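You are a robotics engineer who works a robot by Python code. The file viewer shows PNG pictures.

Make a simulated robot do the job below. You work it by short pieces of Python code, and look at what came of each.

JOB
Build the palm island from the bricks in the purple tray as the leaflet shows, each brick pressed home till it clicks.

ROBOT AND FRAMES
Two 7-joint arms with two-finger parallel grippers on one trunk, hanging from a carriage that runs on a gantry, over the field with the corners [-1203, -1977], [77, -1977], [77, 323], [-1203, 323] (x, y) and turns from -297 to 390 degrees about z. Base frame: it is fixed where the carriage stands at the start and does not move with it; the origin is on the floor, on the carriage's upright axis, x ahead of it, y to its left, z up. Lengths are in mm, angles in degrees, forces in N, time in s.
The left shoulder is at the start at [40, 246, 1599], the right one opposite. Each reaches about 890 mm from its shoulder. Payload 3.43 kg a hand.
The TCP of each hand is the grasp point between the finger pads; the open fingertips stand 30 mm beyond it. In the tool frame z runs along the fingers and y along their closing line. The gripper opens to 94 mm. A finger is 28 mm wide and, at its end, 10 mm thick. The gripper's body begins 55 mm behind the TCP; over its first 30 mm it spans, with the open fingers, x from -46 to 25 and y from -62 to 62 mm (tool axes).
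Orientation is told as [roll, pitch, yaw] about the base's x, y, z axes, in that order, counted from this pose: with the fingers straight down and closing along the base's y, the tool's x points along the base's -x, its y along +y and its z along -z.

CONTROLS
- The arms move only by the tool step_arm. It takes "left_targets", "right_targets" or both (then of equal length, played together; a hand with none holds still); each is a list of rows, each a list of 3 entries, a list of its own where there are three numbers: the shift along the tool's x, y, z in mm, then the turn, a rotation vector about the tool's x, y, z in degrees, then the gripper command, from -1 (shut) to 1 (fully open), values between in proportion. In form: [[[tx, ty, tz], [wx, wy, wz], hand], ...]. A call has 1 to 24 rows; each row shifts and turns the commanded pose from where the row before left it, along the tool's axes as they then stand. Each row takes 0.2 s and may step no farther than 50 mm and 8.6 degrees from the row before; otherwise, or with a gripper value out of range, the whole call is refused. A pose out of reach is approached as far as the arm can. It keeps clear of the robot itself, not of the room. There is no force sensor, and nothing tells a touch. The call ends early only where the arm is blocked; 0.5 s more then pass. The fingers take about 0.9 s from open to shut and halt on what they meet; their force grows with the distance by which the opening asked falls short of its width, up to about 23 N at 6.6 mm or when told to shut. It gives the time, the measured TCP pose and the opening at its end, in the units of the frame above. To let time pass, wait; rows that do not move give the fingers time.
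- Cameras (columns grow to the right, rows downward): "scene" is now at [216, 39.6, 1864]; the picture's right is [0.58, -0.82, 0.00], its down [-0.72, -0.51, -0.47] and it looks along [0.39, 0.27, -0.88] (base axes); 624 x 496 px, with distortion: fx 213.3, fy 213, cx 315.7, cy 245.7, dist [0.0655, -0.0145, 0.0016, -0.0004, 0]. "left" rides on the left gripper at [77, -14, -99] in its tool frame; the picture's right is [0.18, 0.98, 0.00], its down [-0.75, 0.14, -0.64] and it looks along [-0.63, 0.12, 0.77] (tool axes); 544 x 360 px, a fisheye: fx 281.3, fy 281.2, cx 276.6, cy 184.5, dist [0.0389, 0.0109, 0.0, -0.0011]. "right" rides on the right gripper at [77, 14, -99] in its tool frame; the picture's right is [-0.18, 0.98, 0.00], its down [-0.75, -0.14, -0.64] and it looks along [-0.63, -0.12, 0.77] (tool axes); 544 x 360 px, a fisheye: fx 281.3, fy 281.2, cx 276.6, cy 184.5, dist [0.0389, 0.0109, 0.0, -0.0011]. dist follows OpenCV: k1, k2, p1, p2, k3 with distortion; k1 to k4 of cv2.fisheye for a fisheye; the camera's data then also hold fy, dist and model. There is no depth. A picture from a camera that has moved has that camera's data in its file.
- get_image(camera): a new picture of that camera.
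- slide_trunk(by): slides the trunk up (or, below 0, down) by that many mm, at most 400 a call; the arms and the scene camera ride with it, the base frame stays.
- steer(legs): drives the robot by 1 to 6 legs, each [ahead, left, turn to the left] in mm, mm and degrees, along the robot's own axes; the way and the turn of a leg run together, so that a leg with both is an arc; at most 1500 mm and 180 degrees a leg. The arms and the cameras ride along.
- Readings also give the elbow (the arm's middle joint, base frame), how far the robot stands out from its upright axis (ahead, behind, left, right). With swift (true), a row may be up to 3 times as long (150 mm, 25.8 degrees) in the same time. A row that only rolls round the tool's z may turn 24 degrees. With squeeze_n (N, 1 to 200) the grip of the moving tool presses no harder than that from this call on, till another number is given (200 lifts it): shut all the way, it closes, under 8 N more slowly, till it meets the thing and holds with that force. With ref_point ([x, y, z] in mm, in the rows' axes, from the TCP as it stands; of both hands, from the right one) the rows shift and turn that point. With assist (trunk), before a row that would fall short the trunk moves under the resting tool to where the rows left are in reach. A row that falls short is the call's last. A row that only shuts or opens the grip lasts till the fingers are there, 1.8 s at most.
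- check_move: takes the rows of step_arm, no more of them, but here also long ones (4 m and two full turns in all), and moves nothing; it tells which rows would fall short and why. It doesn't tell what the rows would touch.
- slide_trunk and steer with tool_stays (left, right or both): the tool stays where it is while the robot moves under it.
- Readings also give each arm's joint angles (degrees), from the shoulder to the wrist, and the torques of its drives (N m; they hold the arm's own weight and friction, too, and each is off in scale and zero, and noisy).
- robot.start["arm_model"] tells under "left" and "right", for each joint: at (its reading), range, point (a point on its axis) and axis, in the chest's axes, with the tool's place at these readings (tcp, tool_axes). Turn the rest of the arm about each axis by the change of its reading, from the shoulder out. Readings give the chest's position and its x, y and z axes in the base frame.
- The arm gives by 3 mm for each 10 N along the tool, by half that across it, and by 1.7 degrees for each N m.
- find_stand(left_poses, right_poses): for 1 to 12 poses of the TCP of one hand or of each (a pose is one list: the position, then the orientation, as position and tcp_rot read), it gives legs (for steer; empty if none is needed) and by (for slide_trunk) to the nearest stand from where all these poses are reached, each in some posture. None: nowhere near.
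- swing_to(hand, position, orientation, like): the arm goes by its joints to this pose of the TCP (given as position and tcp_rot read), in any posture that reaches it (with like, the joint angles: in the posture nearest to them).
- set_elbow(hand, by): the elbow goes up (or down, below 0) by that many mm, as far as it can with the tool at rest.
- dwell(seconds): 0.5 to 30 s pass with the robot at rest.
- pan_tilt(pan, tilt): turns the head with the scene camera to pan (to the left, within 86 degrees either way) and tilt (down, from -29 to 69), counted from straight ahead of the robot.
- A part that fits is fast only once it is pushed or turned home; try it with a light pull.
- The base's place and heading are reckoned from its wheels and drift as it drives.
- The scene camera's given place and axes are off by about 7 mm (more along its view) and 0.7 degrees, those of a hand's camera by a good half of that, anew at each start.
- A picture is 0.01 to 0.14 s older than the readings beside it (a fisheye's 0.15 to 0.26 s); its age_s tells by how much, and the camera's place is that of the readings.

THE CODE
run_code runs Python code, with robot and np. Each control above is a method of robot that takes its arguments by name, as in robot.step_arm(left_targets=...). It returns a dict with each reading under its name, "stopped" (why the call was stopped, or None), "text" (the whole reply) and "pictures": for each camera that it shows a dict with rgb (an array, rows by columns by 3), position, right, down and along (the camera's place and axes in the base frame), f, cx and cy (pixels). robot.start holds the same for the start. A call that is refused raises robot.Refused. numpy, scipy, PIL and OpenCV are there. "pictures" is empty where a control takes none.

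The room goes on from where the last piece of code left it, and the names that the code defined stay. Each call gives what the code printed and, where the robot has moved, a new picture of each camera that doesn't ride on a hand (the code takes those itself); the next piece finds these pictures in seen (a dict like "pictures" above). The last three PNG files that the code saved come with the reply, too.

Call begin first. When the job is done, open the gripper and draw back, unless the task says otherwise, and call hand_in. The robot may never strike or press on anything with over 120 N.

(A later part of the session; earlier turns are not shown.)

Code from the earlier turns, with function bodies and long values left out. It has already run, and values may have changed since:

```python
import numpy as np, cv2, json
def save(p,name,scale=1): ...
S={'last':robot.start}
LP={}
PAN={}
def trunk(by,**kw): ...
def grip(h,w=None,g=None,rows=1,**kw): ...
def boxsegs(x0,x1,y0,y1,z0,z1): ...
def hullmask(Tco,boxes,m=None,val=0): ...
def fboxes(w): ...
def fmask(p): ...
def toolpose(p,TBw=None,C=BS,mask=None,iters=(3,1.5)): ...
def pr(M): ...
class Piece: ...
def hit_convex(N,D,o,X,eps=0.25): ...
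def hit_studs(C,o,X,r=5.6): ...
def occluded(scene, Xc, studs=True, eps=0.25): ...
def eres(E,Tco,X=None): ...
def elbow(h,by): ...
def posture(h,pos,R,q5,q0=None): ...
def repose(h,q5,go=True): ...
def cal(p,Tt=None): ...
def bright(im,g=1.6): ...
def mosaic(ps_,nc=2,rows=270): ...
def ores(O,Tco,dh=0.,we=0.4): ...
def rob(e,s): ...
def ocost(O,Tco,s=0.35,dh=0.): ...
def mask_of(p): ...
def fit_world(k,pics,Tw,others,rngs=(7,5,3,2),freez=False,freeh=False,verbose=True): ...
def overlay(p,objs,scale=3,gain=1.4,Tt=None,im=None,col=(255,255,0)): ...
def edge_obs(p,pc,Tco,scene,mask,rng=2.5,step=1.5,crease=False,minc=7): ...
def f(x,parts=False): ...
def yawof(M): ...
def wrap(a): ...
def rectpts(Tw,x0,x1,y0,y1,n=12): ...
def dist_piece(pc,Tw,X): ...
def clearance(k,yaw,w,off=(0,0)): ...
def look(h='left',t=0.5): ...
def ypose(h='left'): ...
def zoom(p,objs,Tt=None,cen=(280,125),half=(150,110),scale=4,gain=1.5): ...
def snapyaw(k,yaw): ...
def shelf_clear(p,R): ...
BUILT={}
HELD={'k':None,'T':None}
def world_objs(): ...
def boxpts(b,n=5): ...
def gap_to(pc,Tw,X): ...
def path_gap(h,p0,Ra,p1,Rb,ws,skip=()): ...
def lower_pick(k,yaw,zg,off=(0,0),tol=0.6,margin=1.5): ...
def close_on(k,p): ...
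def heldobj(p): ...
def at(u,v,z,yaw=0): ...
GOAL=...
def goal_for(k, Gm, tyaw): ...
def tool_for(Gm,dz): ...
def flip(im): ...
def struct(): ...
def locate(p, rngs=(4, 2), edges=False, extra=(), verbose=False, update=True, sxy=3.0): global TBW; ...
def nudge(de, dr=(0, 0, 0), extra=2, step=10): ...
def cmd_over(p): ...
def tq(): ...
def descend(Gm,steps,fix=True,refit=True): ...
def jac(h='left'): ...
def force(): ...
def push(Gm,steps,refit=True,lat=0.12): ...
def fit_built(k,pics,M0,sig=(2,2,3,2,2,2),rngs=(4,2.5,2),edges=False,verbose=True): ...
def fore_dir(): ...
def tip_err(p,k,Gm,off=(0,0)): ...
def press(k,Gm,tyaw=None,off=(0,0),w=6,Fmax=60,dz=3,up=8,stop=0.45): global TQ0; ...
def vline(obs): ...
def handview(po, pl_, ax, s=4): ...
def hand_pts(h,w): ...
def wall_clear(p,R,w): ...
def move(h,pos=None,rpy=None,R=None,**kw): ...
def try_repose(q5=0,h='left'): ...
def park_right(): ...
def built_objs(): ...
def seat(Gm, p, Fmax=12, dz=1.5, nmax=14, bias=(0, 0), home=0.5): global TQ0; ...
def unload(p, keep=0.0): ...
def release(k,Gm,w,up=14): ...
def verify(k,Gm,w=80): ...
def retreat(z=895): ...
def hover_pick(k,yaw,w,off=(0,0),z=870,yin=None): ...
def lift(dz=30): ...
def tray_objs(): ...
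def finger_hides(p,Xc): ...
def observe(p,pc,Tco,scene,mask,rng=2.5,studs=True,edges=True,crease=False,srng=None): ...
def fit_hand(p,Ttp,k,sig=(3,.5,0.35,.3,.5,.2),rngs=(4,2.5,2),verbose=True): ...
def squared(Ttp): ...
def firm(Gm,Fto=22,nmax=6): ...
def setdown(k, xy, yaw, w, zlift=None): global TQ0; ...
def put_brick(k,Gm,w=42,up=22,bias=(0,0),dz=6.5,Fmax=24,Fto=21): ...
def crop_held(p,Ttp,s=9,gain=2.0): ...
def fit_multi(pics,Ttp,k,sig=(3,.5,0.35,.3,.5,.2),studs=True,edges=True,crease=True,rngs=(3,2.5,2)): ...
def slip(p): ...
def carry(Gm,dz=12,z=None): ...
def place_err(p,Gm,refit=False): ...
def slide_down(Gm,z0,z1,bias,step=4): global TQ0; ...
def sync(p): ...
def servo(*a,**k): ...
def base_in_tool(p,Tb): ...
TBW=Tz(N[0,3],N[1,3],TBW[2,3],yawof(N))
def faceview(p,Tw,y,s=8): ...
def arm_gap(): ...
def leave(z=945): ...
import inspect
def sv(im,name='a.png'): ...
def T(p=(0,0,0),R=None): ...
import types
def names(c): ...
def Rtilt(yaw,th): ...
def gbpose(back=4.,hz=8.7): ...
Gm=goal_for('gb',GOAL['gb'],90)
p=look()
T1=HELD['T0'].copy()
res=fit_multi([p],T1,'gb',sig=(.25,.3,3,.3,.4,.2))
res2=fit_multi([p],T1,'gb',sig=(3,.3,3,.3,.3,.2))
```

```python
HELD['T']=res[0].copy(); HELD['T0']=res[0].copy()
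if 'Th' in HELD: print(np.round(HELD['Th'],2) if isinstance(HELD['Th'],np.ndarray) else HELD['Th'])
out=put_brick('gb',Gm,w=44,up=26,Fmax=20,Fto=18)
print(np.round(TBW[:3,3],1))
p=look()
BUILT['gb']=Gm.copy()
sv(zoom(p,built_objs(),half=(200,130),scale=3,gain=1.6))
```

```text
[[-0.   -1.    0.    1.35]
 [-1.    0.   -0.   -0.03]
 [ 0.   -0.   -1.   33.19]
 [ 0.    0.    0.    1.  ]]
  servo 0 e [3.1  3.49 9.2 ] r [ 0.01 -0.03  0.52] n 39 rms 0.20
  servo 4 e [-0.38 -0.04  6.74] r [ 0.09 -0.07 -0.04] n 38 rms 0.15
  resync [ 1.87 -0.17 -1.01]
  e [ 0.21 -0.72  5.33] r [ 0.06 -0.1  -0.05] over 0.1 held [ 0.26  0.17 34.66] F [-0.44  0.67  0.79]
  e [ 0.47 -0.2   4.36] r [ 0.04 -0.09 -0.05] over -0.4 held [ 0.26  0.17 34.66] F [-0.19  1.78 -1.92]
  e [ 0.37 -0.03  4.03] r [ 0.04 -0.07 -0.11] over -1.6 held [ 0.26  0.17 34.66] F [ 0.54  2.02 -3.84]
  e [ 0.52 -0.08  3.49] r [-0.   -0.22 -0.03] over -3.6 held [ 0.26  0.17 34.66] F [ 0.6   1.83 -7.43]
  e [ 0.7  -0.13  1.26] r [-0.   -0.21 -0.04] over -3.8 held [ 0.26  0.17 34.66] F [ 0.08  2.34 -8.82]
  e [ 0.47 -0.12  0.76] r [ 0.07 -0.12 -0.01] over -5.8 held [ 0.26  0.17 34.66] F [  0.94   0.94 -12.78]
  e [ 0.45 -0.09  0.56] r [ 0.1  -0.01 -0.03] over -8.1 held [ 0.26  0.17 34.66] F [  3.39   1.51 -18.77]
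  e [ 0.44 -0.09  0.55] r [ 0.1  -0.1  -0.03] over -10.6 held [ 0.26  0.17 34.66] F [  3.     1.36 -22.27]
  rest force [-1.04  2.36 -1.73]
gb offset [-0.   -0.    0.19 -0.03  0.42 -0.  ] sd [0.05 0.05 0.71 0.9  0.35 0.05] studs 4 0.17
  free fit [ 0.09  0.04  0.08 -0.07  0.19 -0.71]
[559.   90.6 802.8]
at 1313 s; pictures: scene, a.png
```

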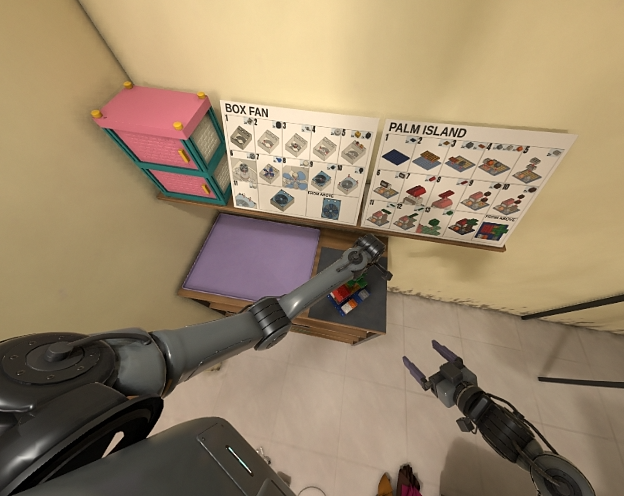

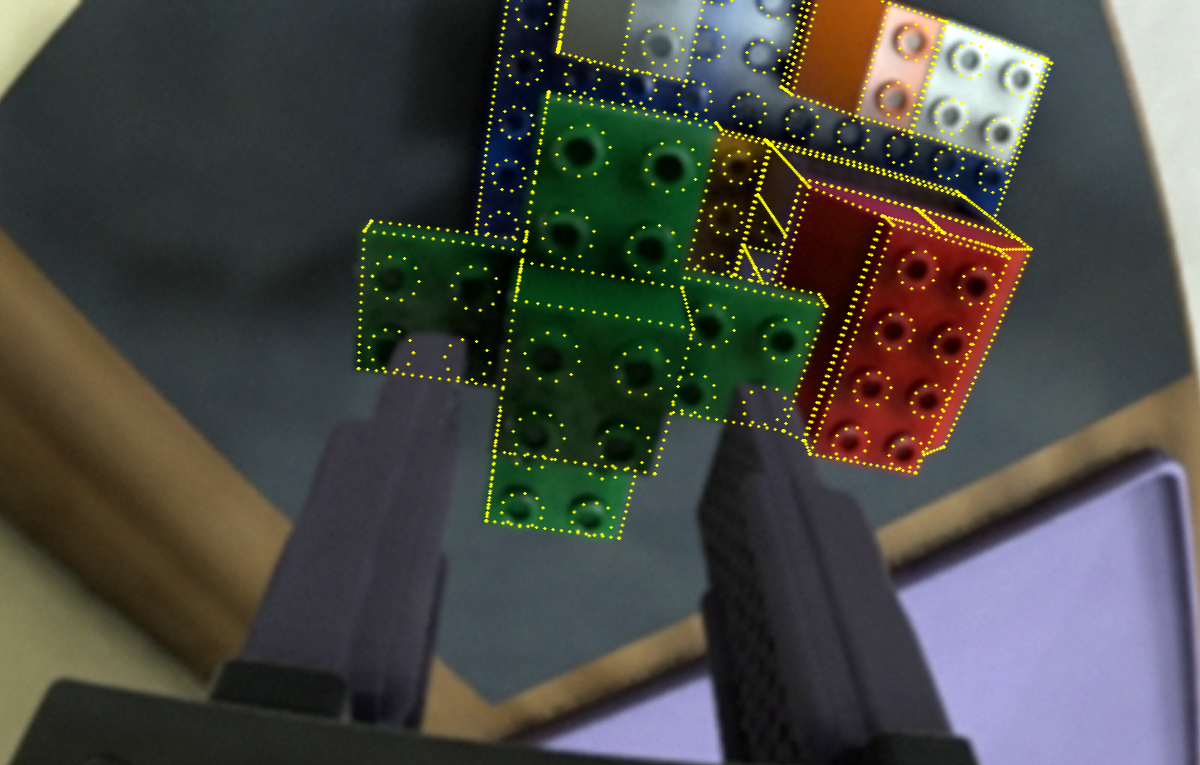

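```python
move('left',[603,70,1005],[0,0,47],step=20,quiet=True)
grip('left',g=1,rows=2)
move('left',[560,200,1005],[0,0,47],step=30)
move('left',[560,300,960],[0,0,47],step=30)
print(S['last']['right_position'],S['last']['right_tcp_rot'],S['last']['right_gripper_width'])
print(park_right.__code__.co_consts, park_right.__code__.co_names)
```

```text
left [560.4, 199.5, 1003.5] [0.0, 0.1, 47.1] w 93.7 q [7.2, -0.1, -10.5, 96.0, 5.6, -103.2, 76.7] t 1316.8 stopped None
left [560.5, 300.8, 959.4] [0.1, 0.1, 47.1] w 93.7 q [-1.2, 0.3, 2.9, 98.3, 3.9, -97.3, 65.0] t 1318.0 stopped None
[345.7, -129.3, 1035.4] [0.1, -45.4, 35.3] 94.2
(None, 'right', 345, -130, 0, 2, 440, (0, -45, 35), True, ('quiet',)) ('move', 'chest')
at 1318 s; pictures: scene
```

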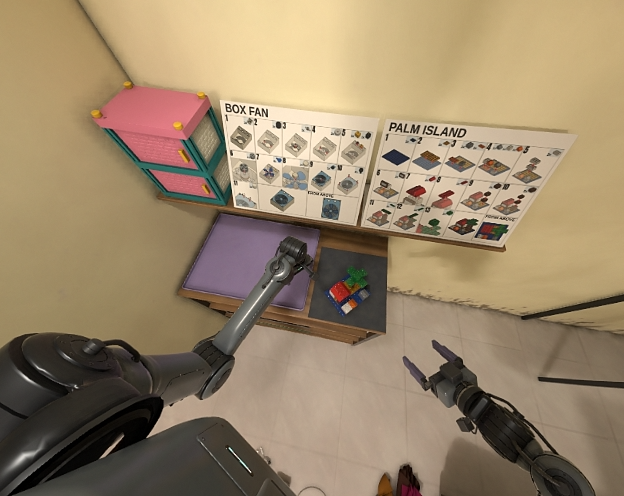

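```python
move('right',[400,-120,960],[0,-45,42],step=30,quiet=True)
move('right',[505,-50,885],[0,-45,48],step=25)
pr1=look('right')
save(pr1,'a.png',2)
```

```text
right [505.8, -51.7, 885.7] [-0.2, -44.6, 48.0] w 94.2 q [26.5, 14.6, -33.5, 51.1, -51.1, -11.5, -0.3] t 1320.9 stopped None
at 1321 s; pictures: scene, a.png
```

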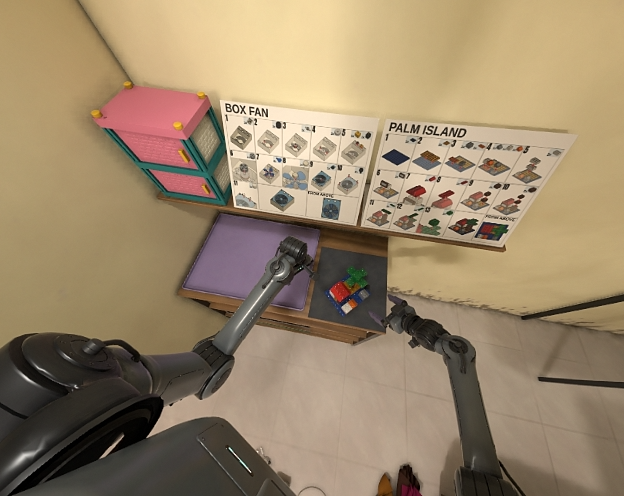

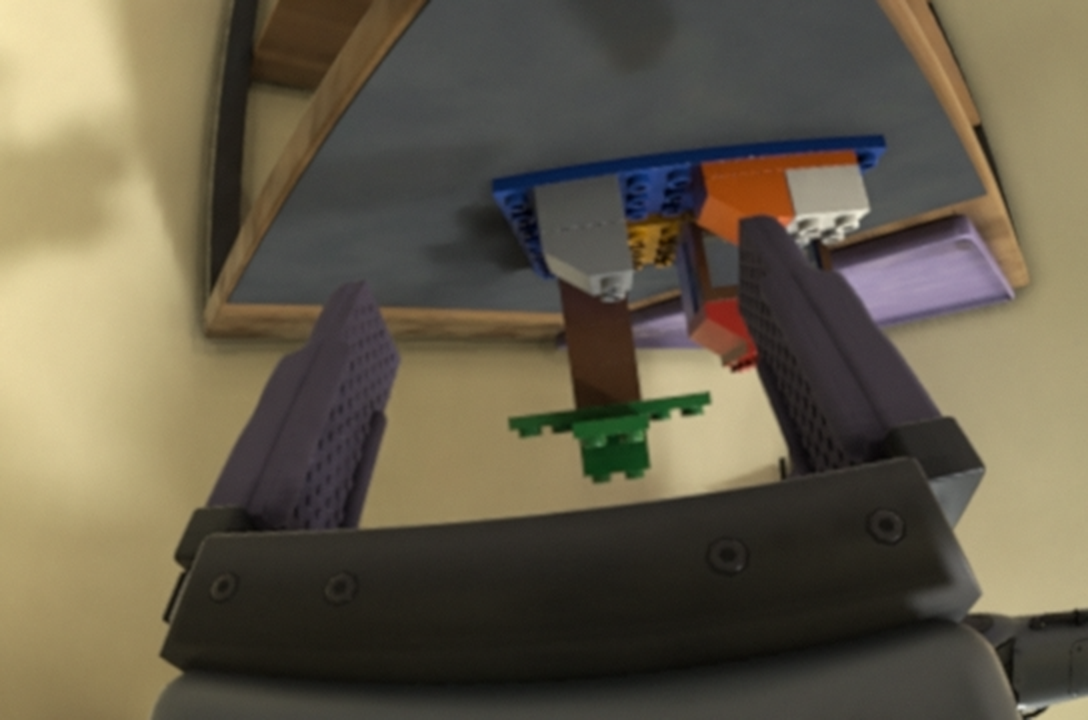

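```python
import cv2
def cropz(p_,x0,y0,x1,y1,s=6,gain=1.3,rot=True):
    a=p_['rgb'][y0:y1,x0:x1].astype(float)*gain
    a=cv2.resize(np.clip(a,0,255).astype(np.uint8),None,fx=s,fy=s,interpolation=cv2.INTER_CUBIC)
    return a[::-1,::-1].copy() if rot else a
sv(cropz(pr1,235,60,400,250),'a.png')
move('right',[455,-15,880],[0,-45,48],step=20)
pr2=look('right')
sv(cropz(pr2,170,50,420,255,s=5),'b.png')
```

```text
right [453.5, -17.0, 880.2] [-0.2, -44.6, 47.9] w 94.2 q [15.5, 18.1, -32.7, 66.7, -48.4, -15.5, 2.7] t 1322.6 stopped None
at 1323 s; pictures: scene, a.png, b.png
```

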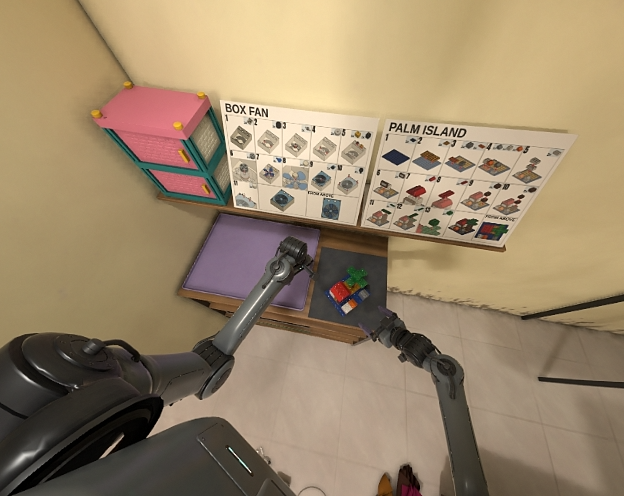

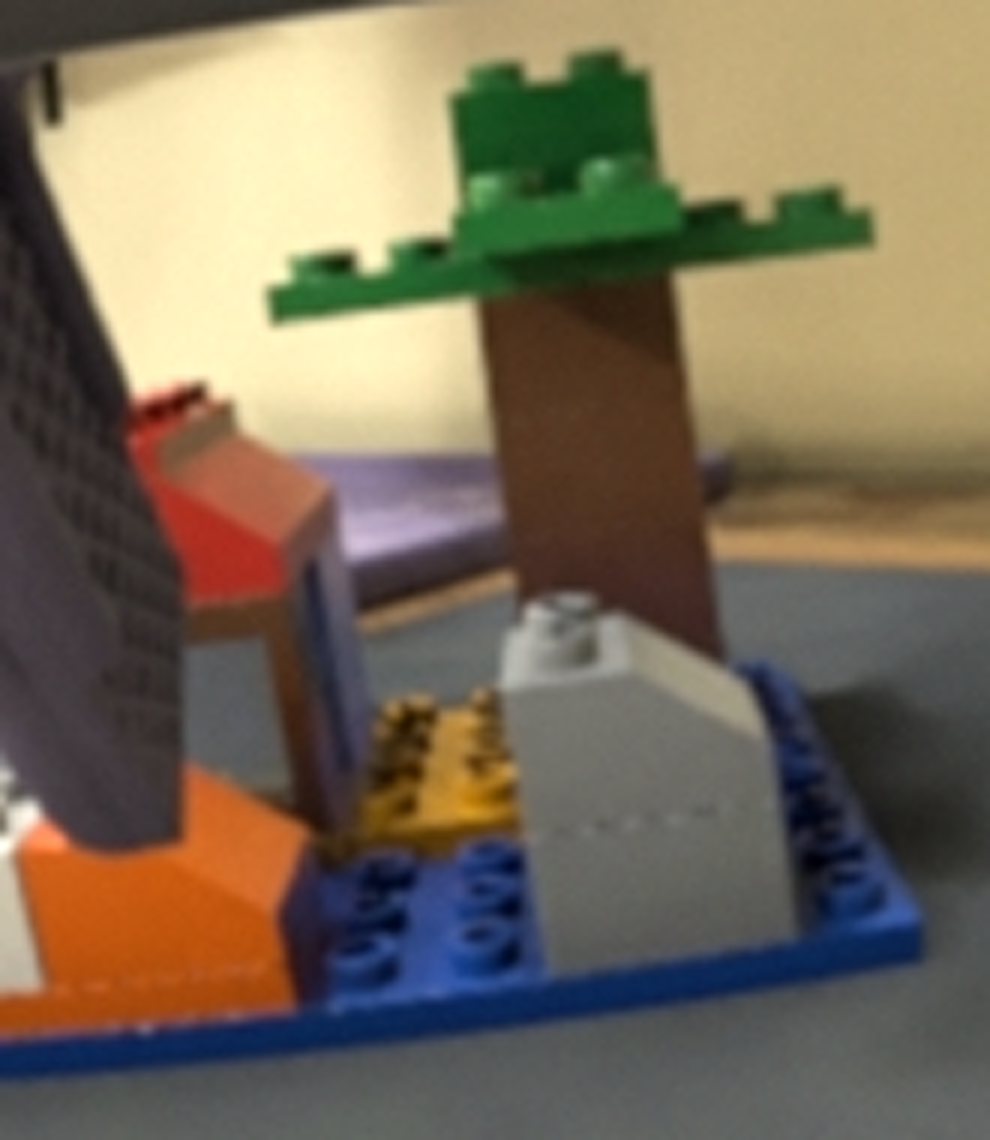

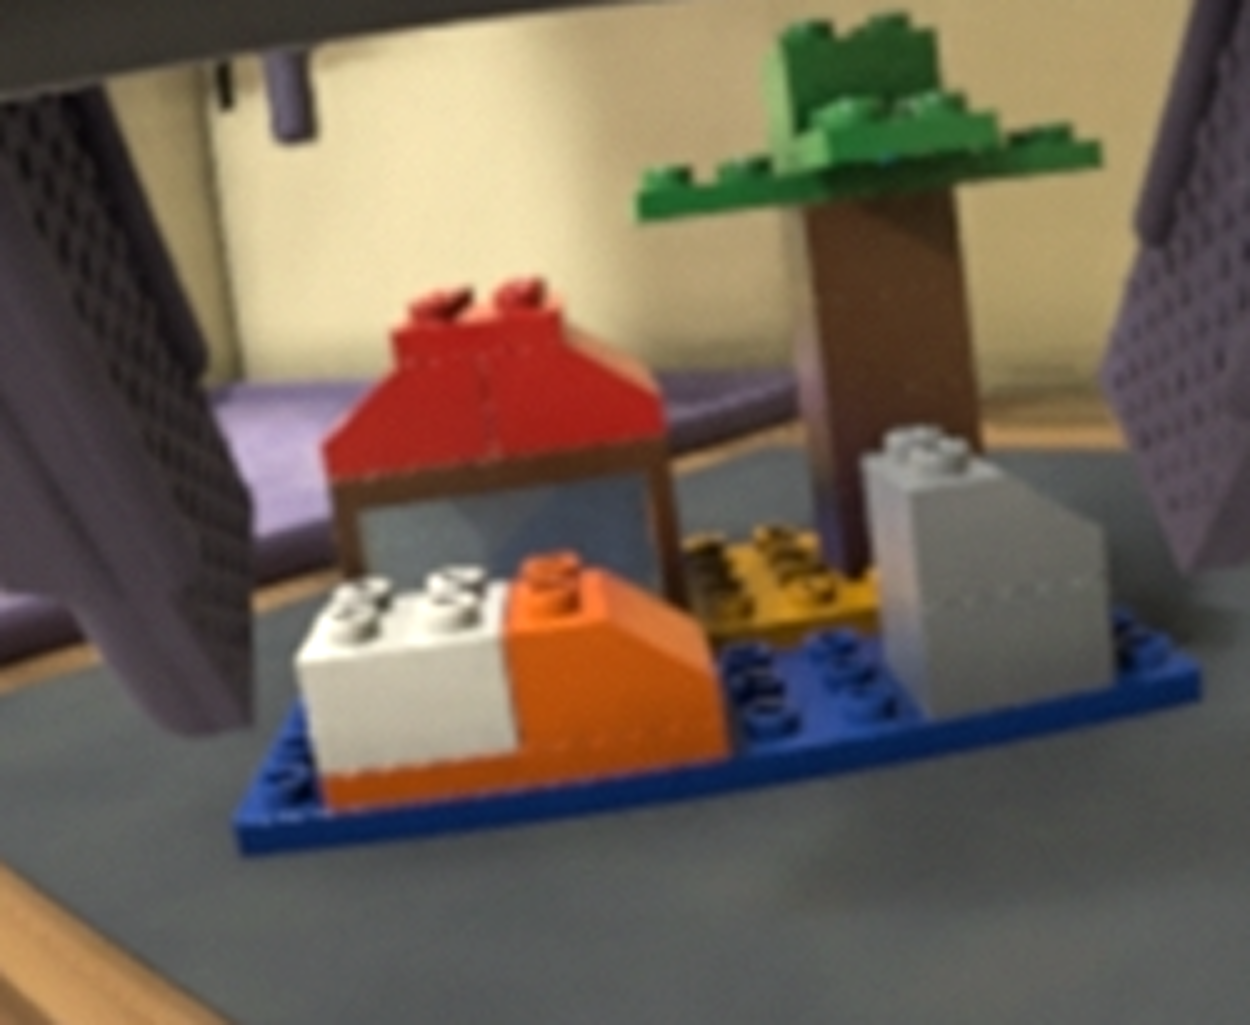

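```python
move('right',[400,-110,950],[0,-45,42],step=30,quiet=True)
park_right()
print(list(PAN.keys()), list(LP.keys()))
for k_,v_ in list(LP.items())[:20]:
    print(k_, type(v_), (np.round(v_['position']) if isinstance(v_,dict) and 'position' in v_ else ''))
print({k_:v_ for k_,v_ in list(PAN.items())[:3]})
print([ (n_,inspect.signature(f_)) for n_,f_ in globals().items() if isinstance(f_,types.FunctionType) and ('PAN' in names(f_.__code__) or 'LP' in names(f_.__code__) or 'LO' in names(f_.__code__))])
```

```text
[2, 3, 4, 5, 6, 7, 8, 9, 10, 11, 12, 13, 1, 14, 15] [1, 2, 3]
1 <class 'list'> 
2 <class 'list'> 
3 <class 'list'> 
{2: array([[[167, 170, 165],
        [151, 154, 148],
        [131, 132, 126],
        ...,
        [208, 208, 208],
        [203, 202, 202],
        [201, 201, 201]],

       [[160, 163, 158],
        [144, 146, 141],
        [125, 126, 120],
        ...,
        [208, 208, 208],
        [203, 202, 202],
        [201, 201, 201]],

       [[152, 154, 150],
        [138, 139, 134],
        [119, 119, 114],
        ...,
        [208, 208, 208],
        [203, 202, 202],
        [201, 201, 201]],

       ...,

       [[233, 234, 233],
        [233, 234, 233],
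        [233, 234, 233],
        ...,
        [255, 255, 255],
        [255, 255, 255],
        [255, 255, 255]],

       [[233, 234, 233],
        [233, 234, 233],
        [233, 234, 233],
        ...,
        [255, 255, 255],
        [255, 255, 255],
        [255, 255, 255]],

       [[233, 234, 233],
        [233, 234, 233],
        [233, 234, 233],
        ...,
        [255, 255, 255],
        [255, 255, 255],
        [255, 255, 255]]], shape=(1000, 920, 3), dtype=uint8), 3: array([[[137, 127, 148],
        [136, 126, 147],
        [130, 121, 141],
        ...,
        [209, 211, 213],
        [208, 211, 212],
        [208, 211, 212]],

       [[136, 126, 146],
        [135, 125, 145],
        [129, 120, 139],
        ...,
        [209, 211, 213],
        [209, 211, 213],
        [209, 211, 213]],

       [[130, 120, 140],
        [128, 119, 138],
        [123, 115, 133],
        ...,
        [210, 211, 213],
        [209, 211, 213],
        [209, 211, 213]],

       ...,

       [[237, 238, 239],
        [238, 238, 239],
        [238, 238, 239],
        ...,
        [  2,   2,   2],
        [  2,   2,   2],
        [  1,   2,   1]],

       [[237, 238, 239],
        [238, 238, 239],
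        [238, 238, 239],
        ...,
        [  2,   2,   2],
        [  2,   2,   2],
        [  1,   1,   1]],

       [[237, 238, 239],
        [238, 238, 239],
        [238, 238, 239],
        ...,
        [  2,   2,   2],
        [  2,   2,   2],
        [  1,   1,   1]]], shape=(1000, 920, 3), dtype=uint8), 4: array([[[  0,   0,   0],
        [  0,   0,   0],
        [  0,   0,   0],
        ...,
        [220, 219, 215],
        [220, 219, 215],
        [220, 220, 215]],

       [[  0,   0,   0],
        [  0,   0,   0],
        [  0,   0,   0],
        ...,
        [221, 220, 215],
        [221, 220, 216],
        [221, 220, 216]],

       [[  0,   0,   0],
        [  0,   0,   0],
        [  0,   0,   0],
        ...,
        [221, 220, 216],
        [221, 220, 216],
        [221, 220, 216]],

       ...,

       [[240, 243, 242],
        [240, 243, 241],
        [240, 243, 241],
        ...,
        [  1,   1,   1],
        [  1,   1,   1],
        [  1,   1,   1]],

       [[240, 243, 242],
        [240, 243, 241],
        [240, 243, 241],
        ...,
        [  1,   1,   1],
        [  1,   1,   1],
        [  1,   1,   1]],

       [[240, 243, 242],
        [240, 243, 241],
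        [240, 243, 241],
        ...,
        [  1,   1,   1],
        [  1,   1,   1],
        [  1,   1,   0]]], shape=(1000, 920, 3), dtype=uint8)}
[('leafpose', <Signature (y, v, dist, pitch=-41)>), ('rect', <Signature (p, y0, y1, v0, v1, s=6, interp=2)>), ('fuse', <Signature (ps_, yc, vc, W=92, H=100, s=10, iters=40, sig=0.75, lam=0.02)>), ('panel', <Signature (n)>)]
at 1325 s; pictures: scene
```

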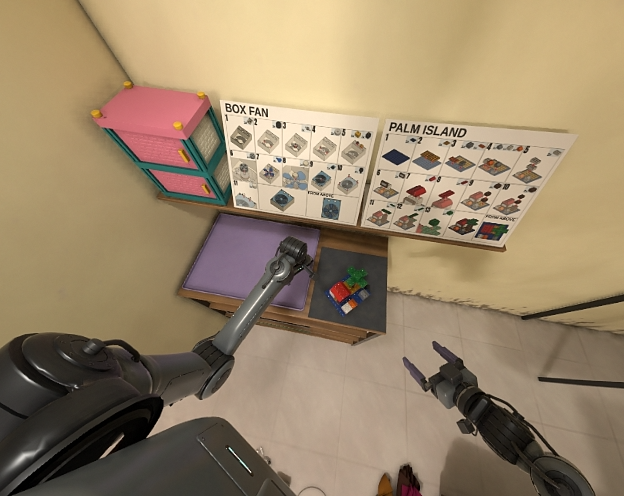

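```python
sv(np.hstack([cv2.resize(PAN[i_],(600,652)) for i_ in (11,12,13)]),'a.png')
sv(np.hstack([PAN[14],PAN[15]]),'b.png')
move('left',[560,200,1005],[0,0,47],step=30,quiet=True)
move('left',[590,135,1010],[0,0,47],step=25)
p=look()
sv(cropz(p,120,0,460,230,s=4,gain=1.4),'c.png')
```

```text
left [591.1, 136.0, 1009.8] [0.2, 0.0, 47.2] w 93.7 q [17.8, -3.6, -13.6, 82.8, 4.1, -101.2, 81.8] t 1327.8 stopped None
at 1328 s; pictures: scene, a.png, b.png, c.png
```

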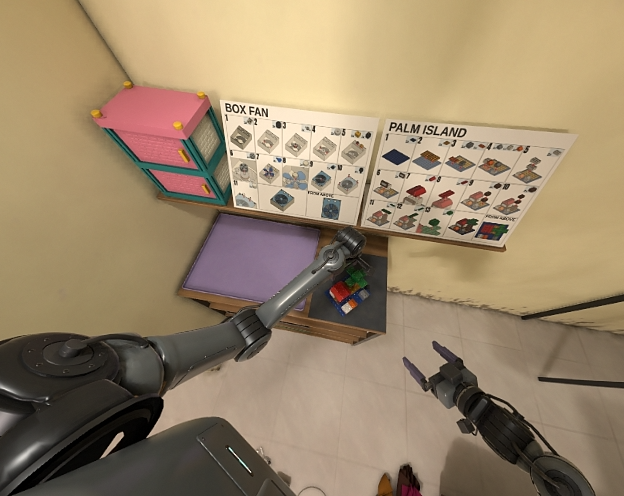

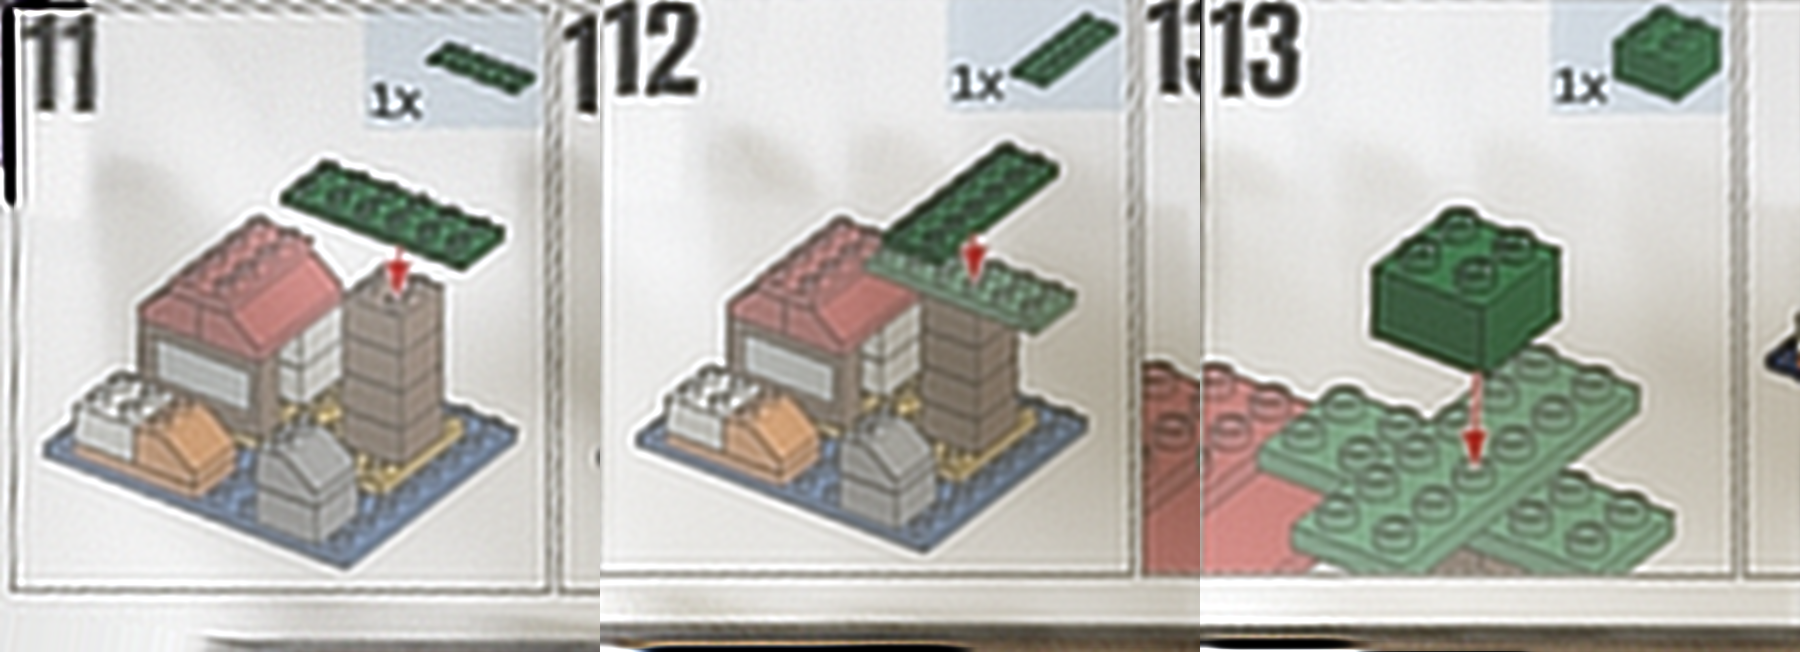

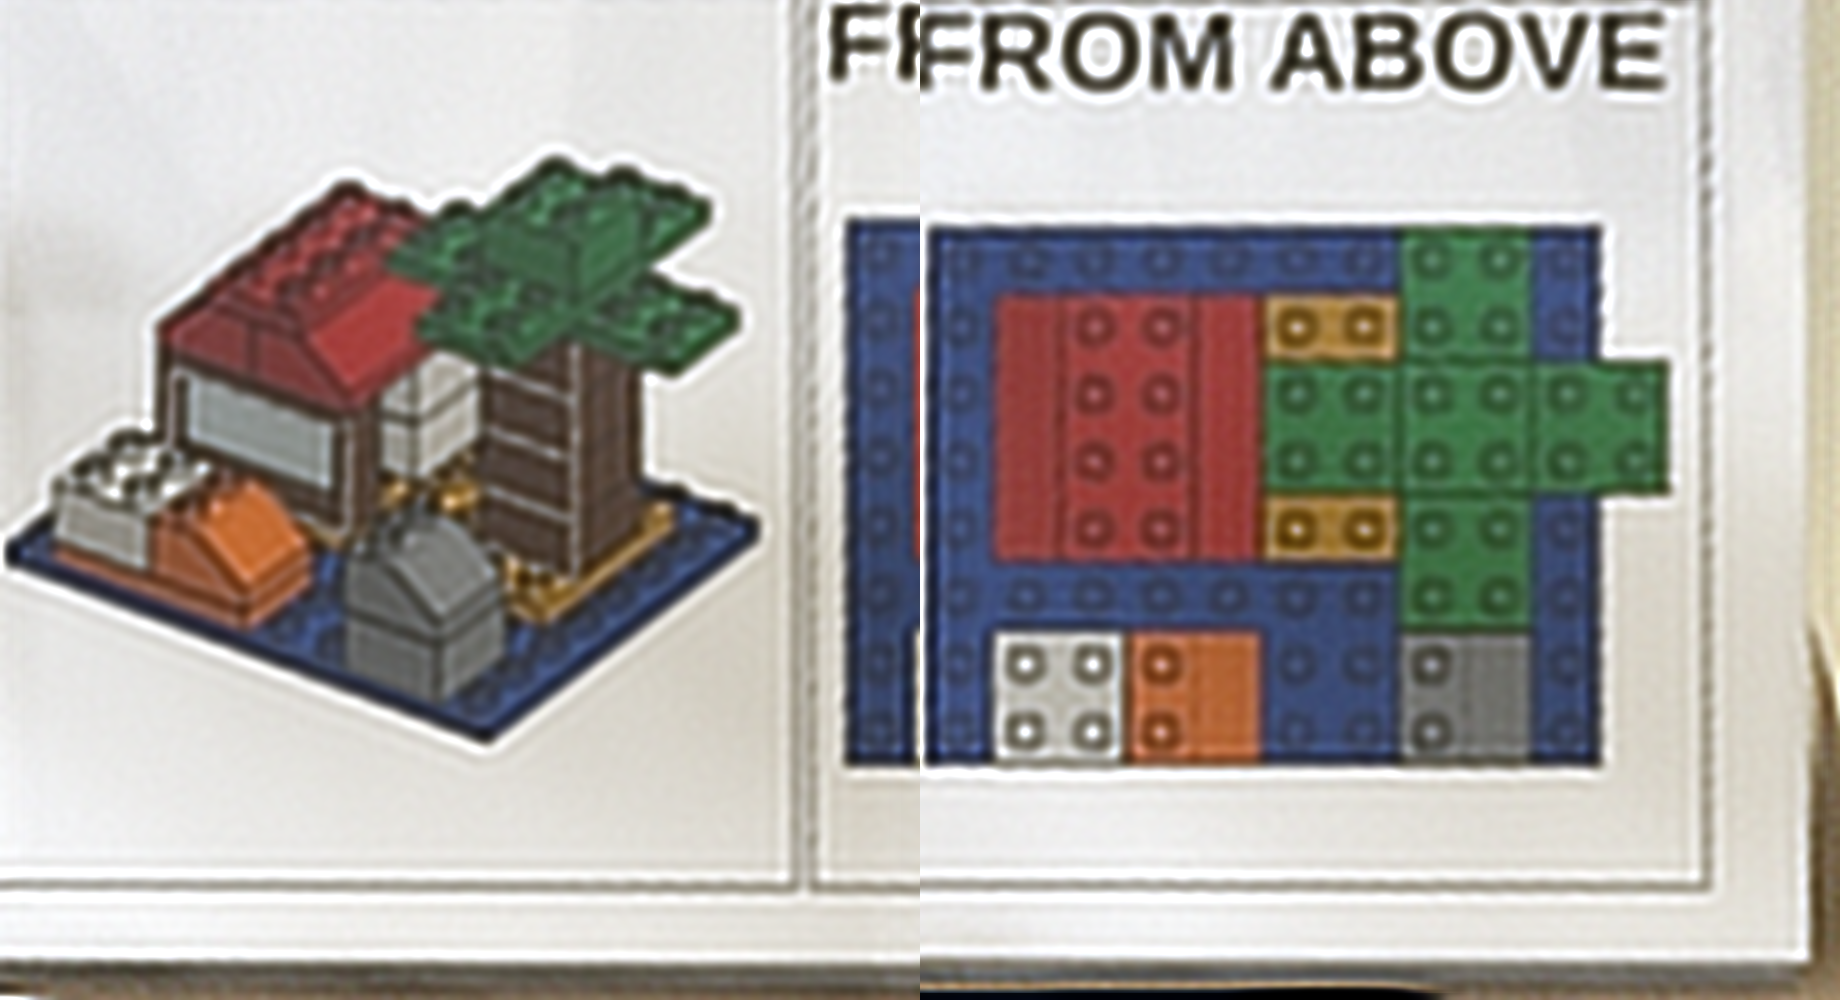

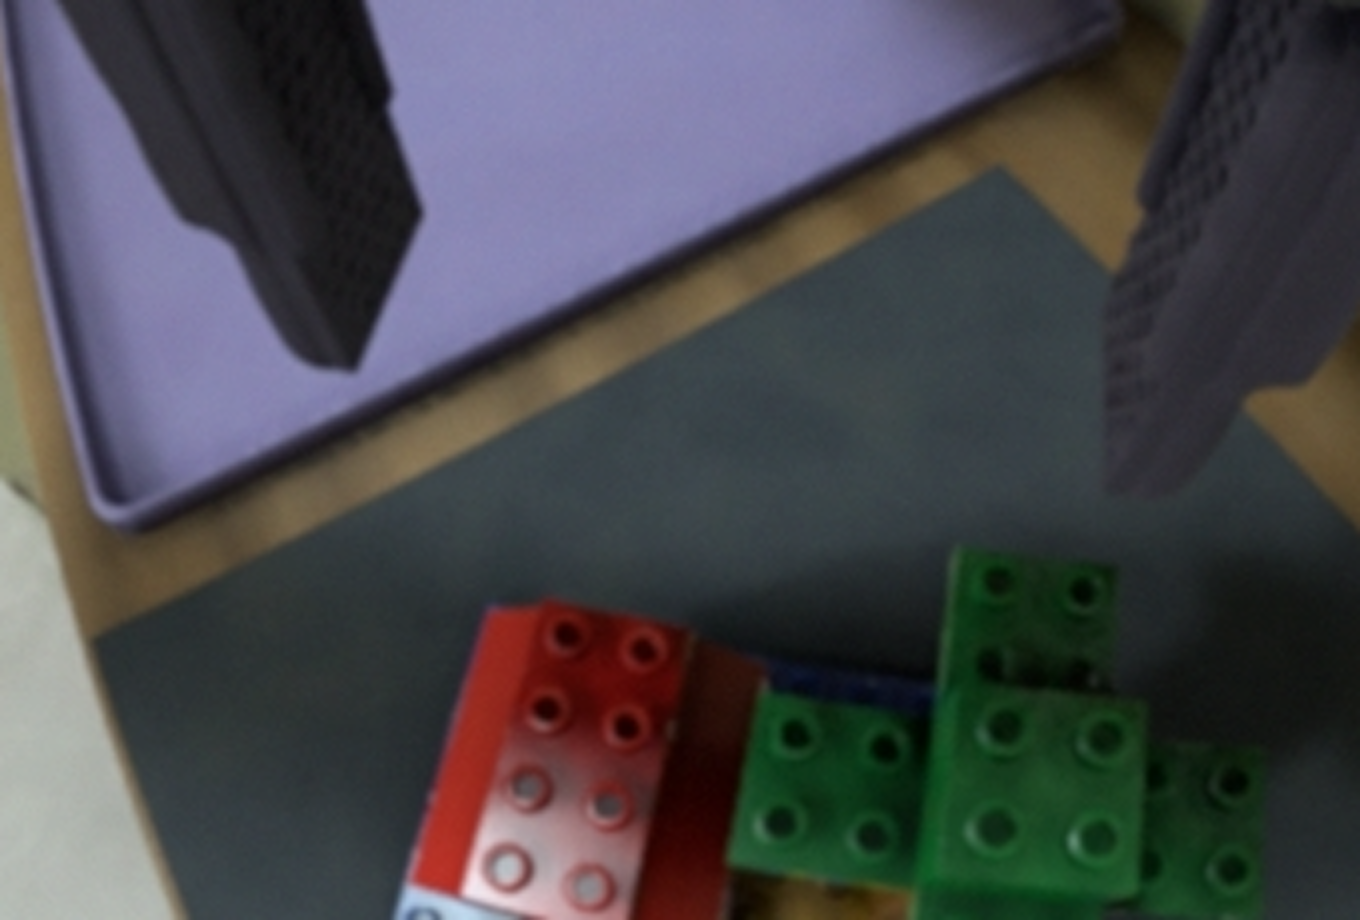

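```python
move('left',[540,260,1005],[0,0,47],step=30,quiet=True)
trunk(100)
move('left',[430,420,1080],[0,0,47],step=30)
print(S['last']['left_position'],S['last']['left_gripper_width'],S['last']['right_position'],S['last']['right_gripper_width'])
r=robot.dwell(seconds=2)
ps_=robot.get_image(camera='scene')['pictures']['scene']
sv(cropz(ps_,170,190,420,350,s=5,gain=1.2,rot=False),'a.png')
```

```text
trunk [60.3, 229.1, 1572.9]
left [428.7, 421.7, 1081.7] [0.0, 0.1, 47.1] w 93.7 q [-26.8, -9.0, 17.6, 124.8, 2.1, -96.6, 50.0] t 1333.3 stopped None
[428.7, 421.7, 1081.7] 93.7 [344.8, -127.6, 1135.4] 94.2
at 1335 s; pictures: scene, a.png
```

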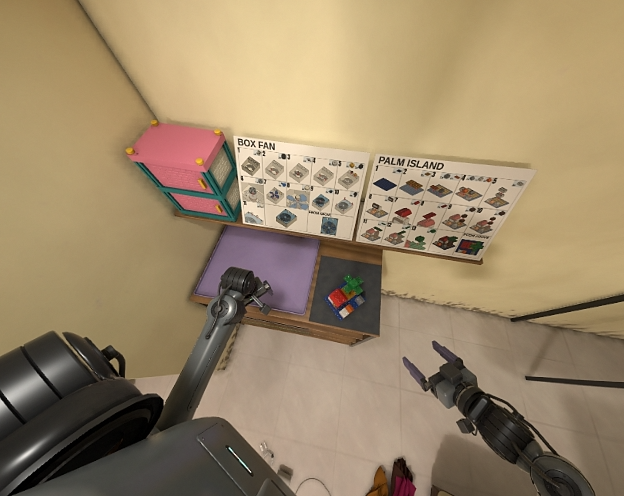

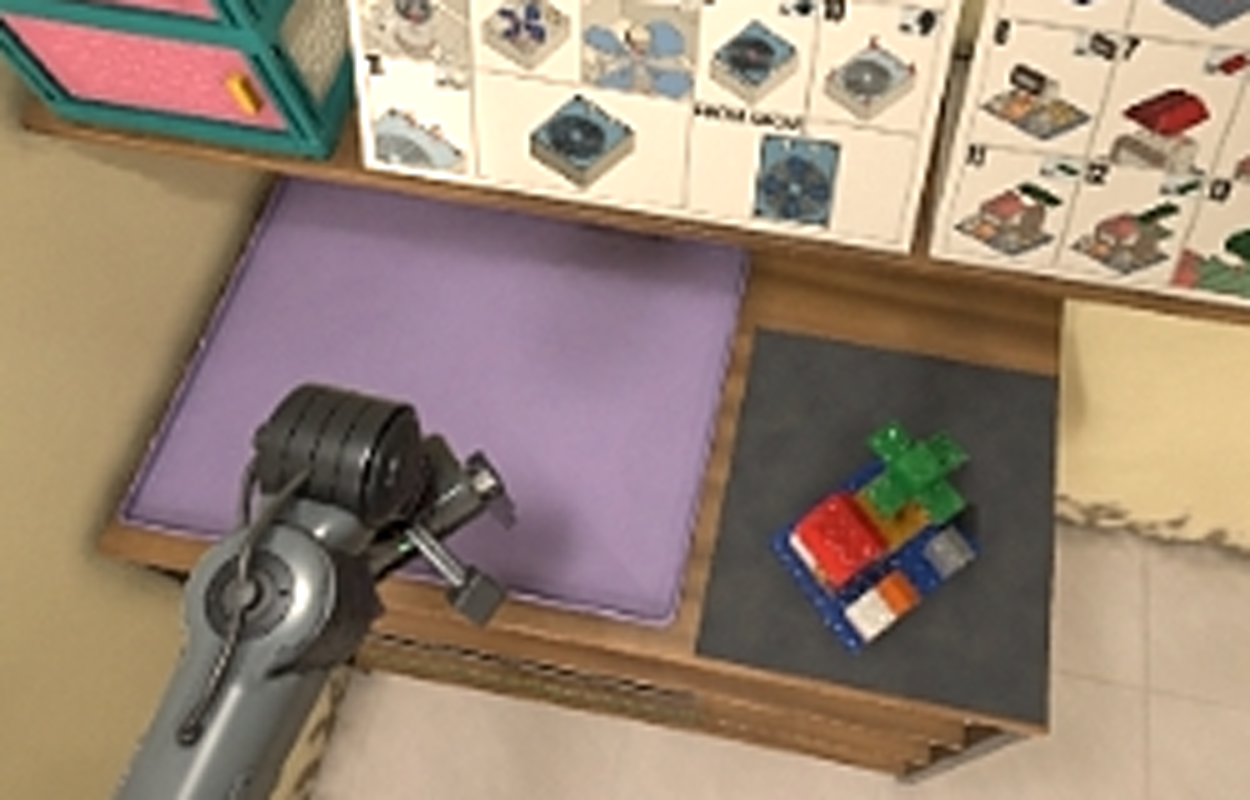

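Request:
hand_in()

```text
Handed in.
```

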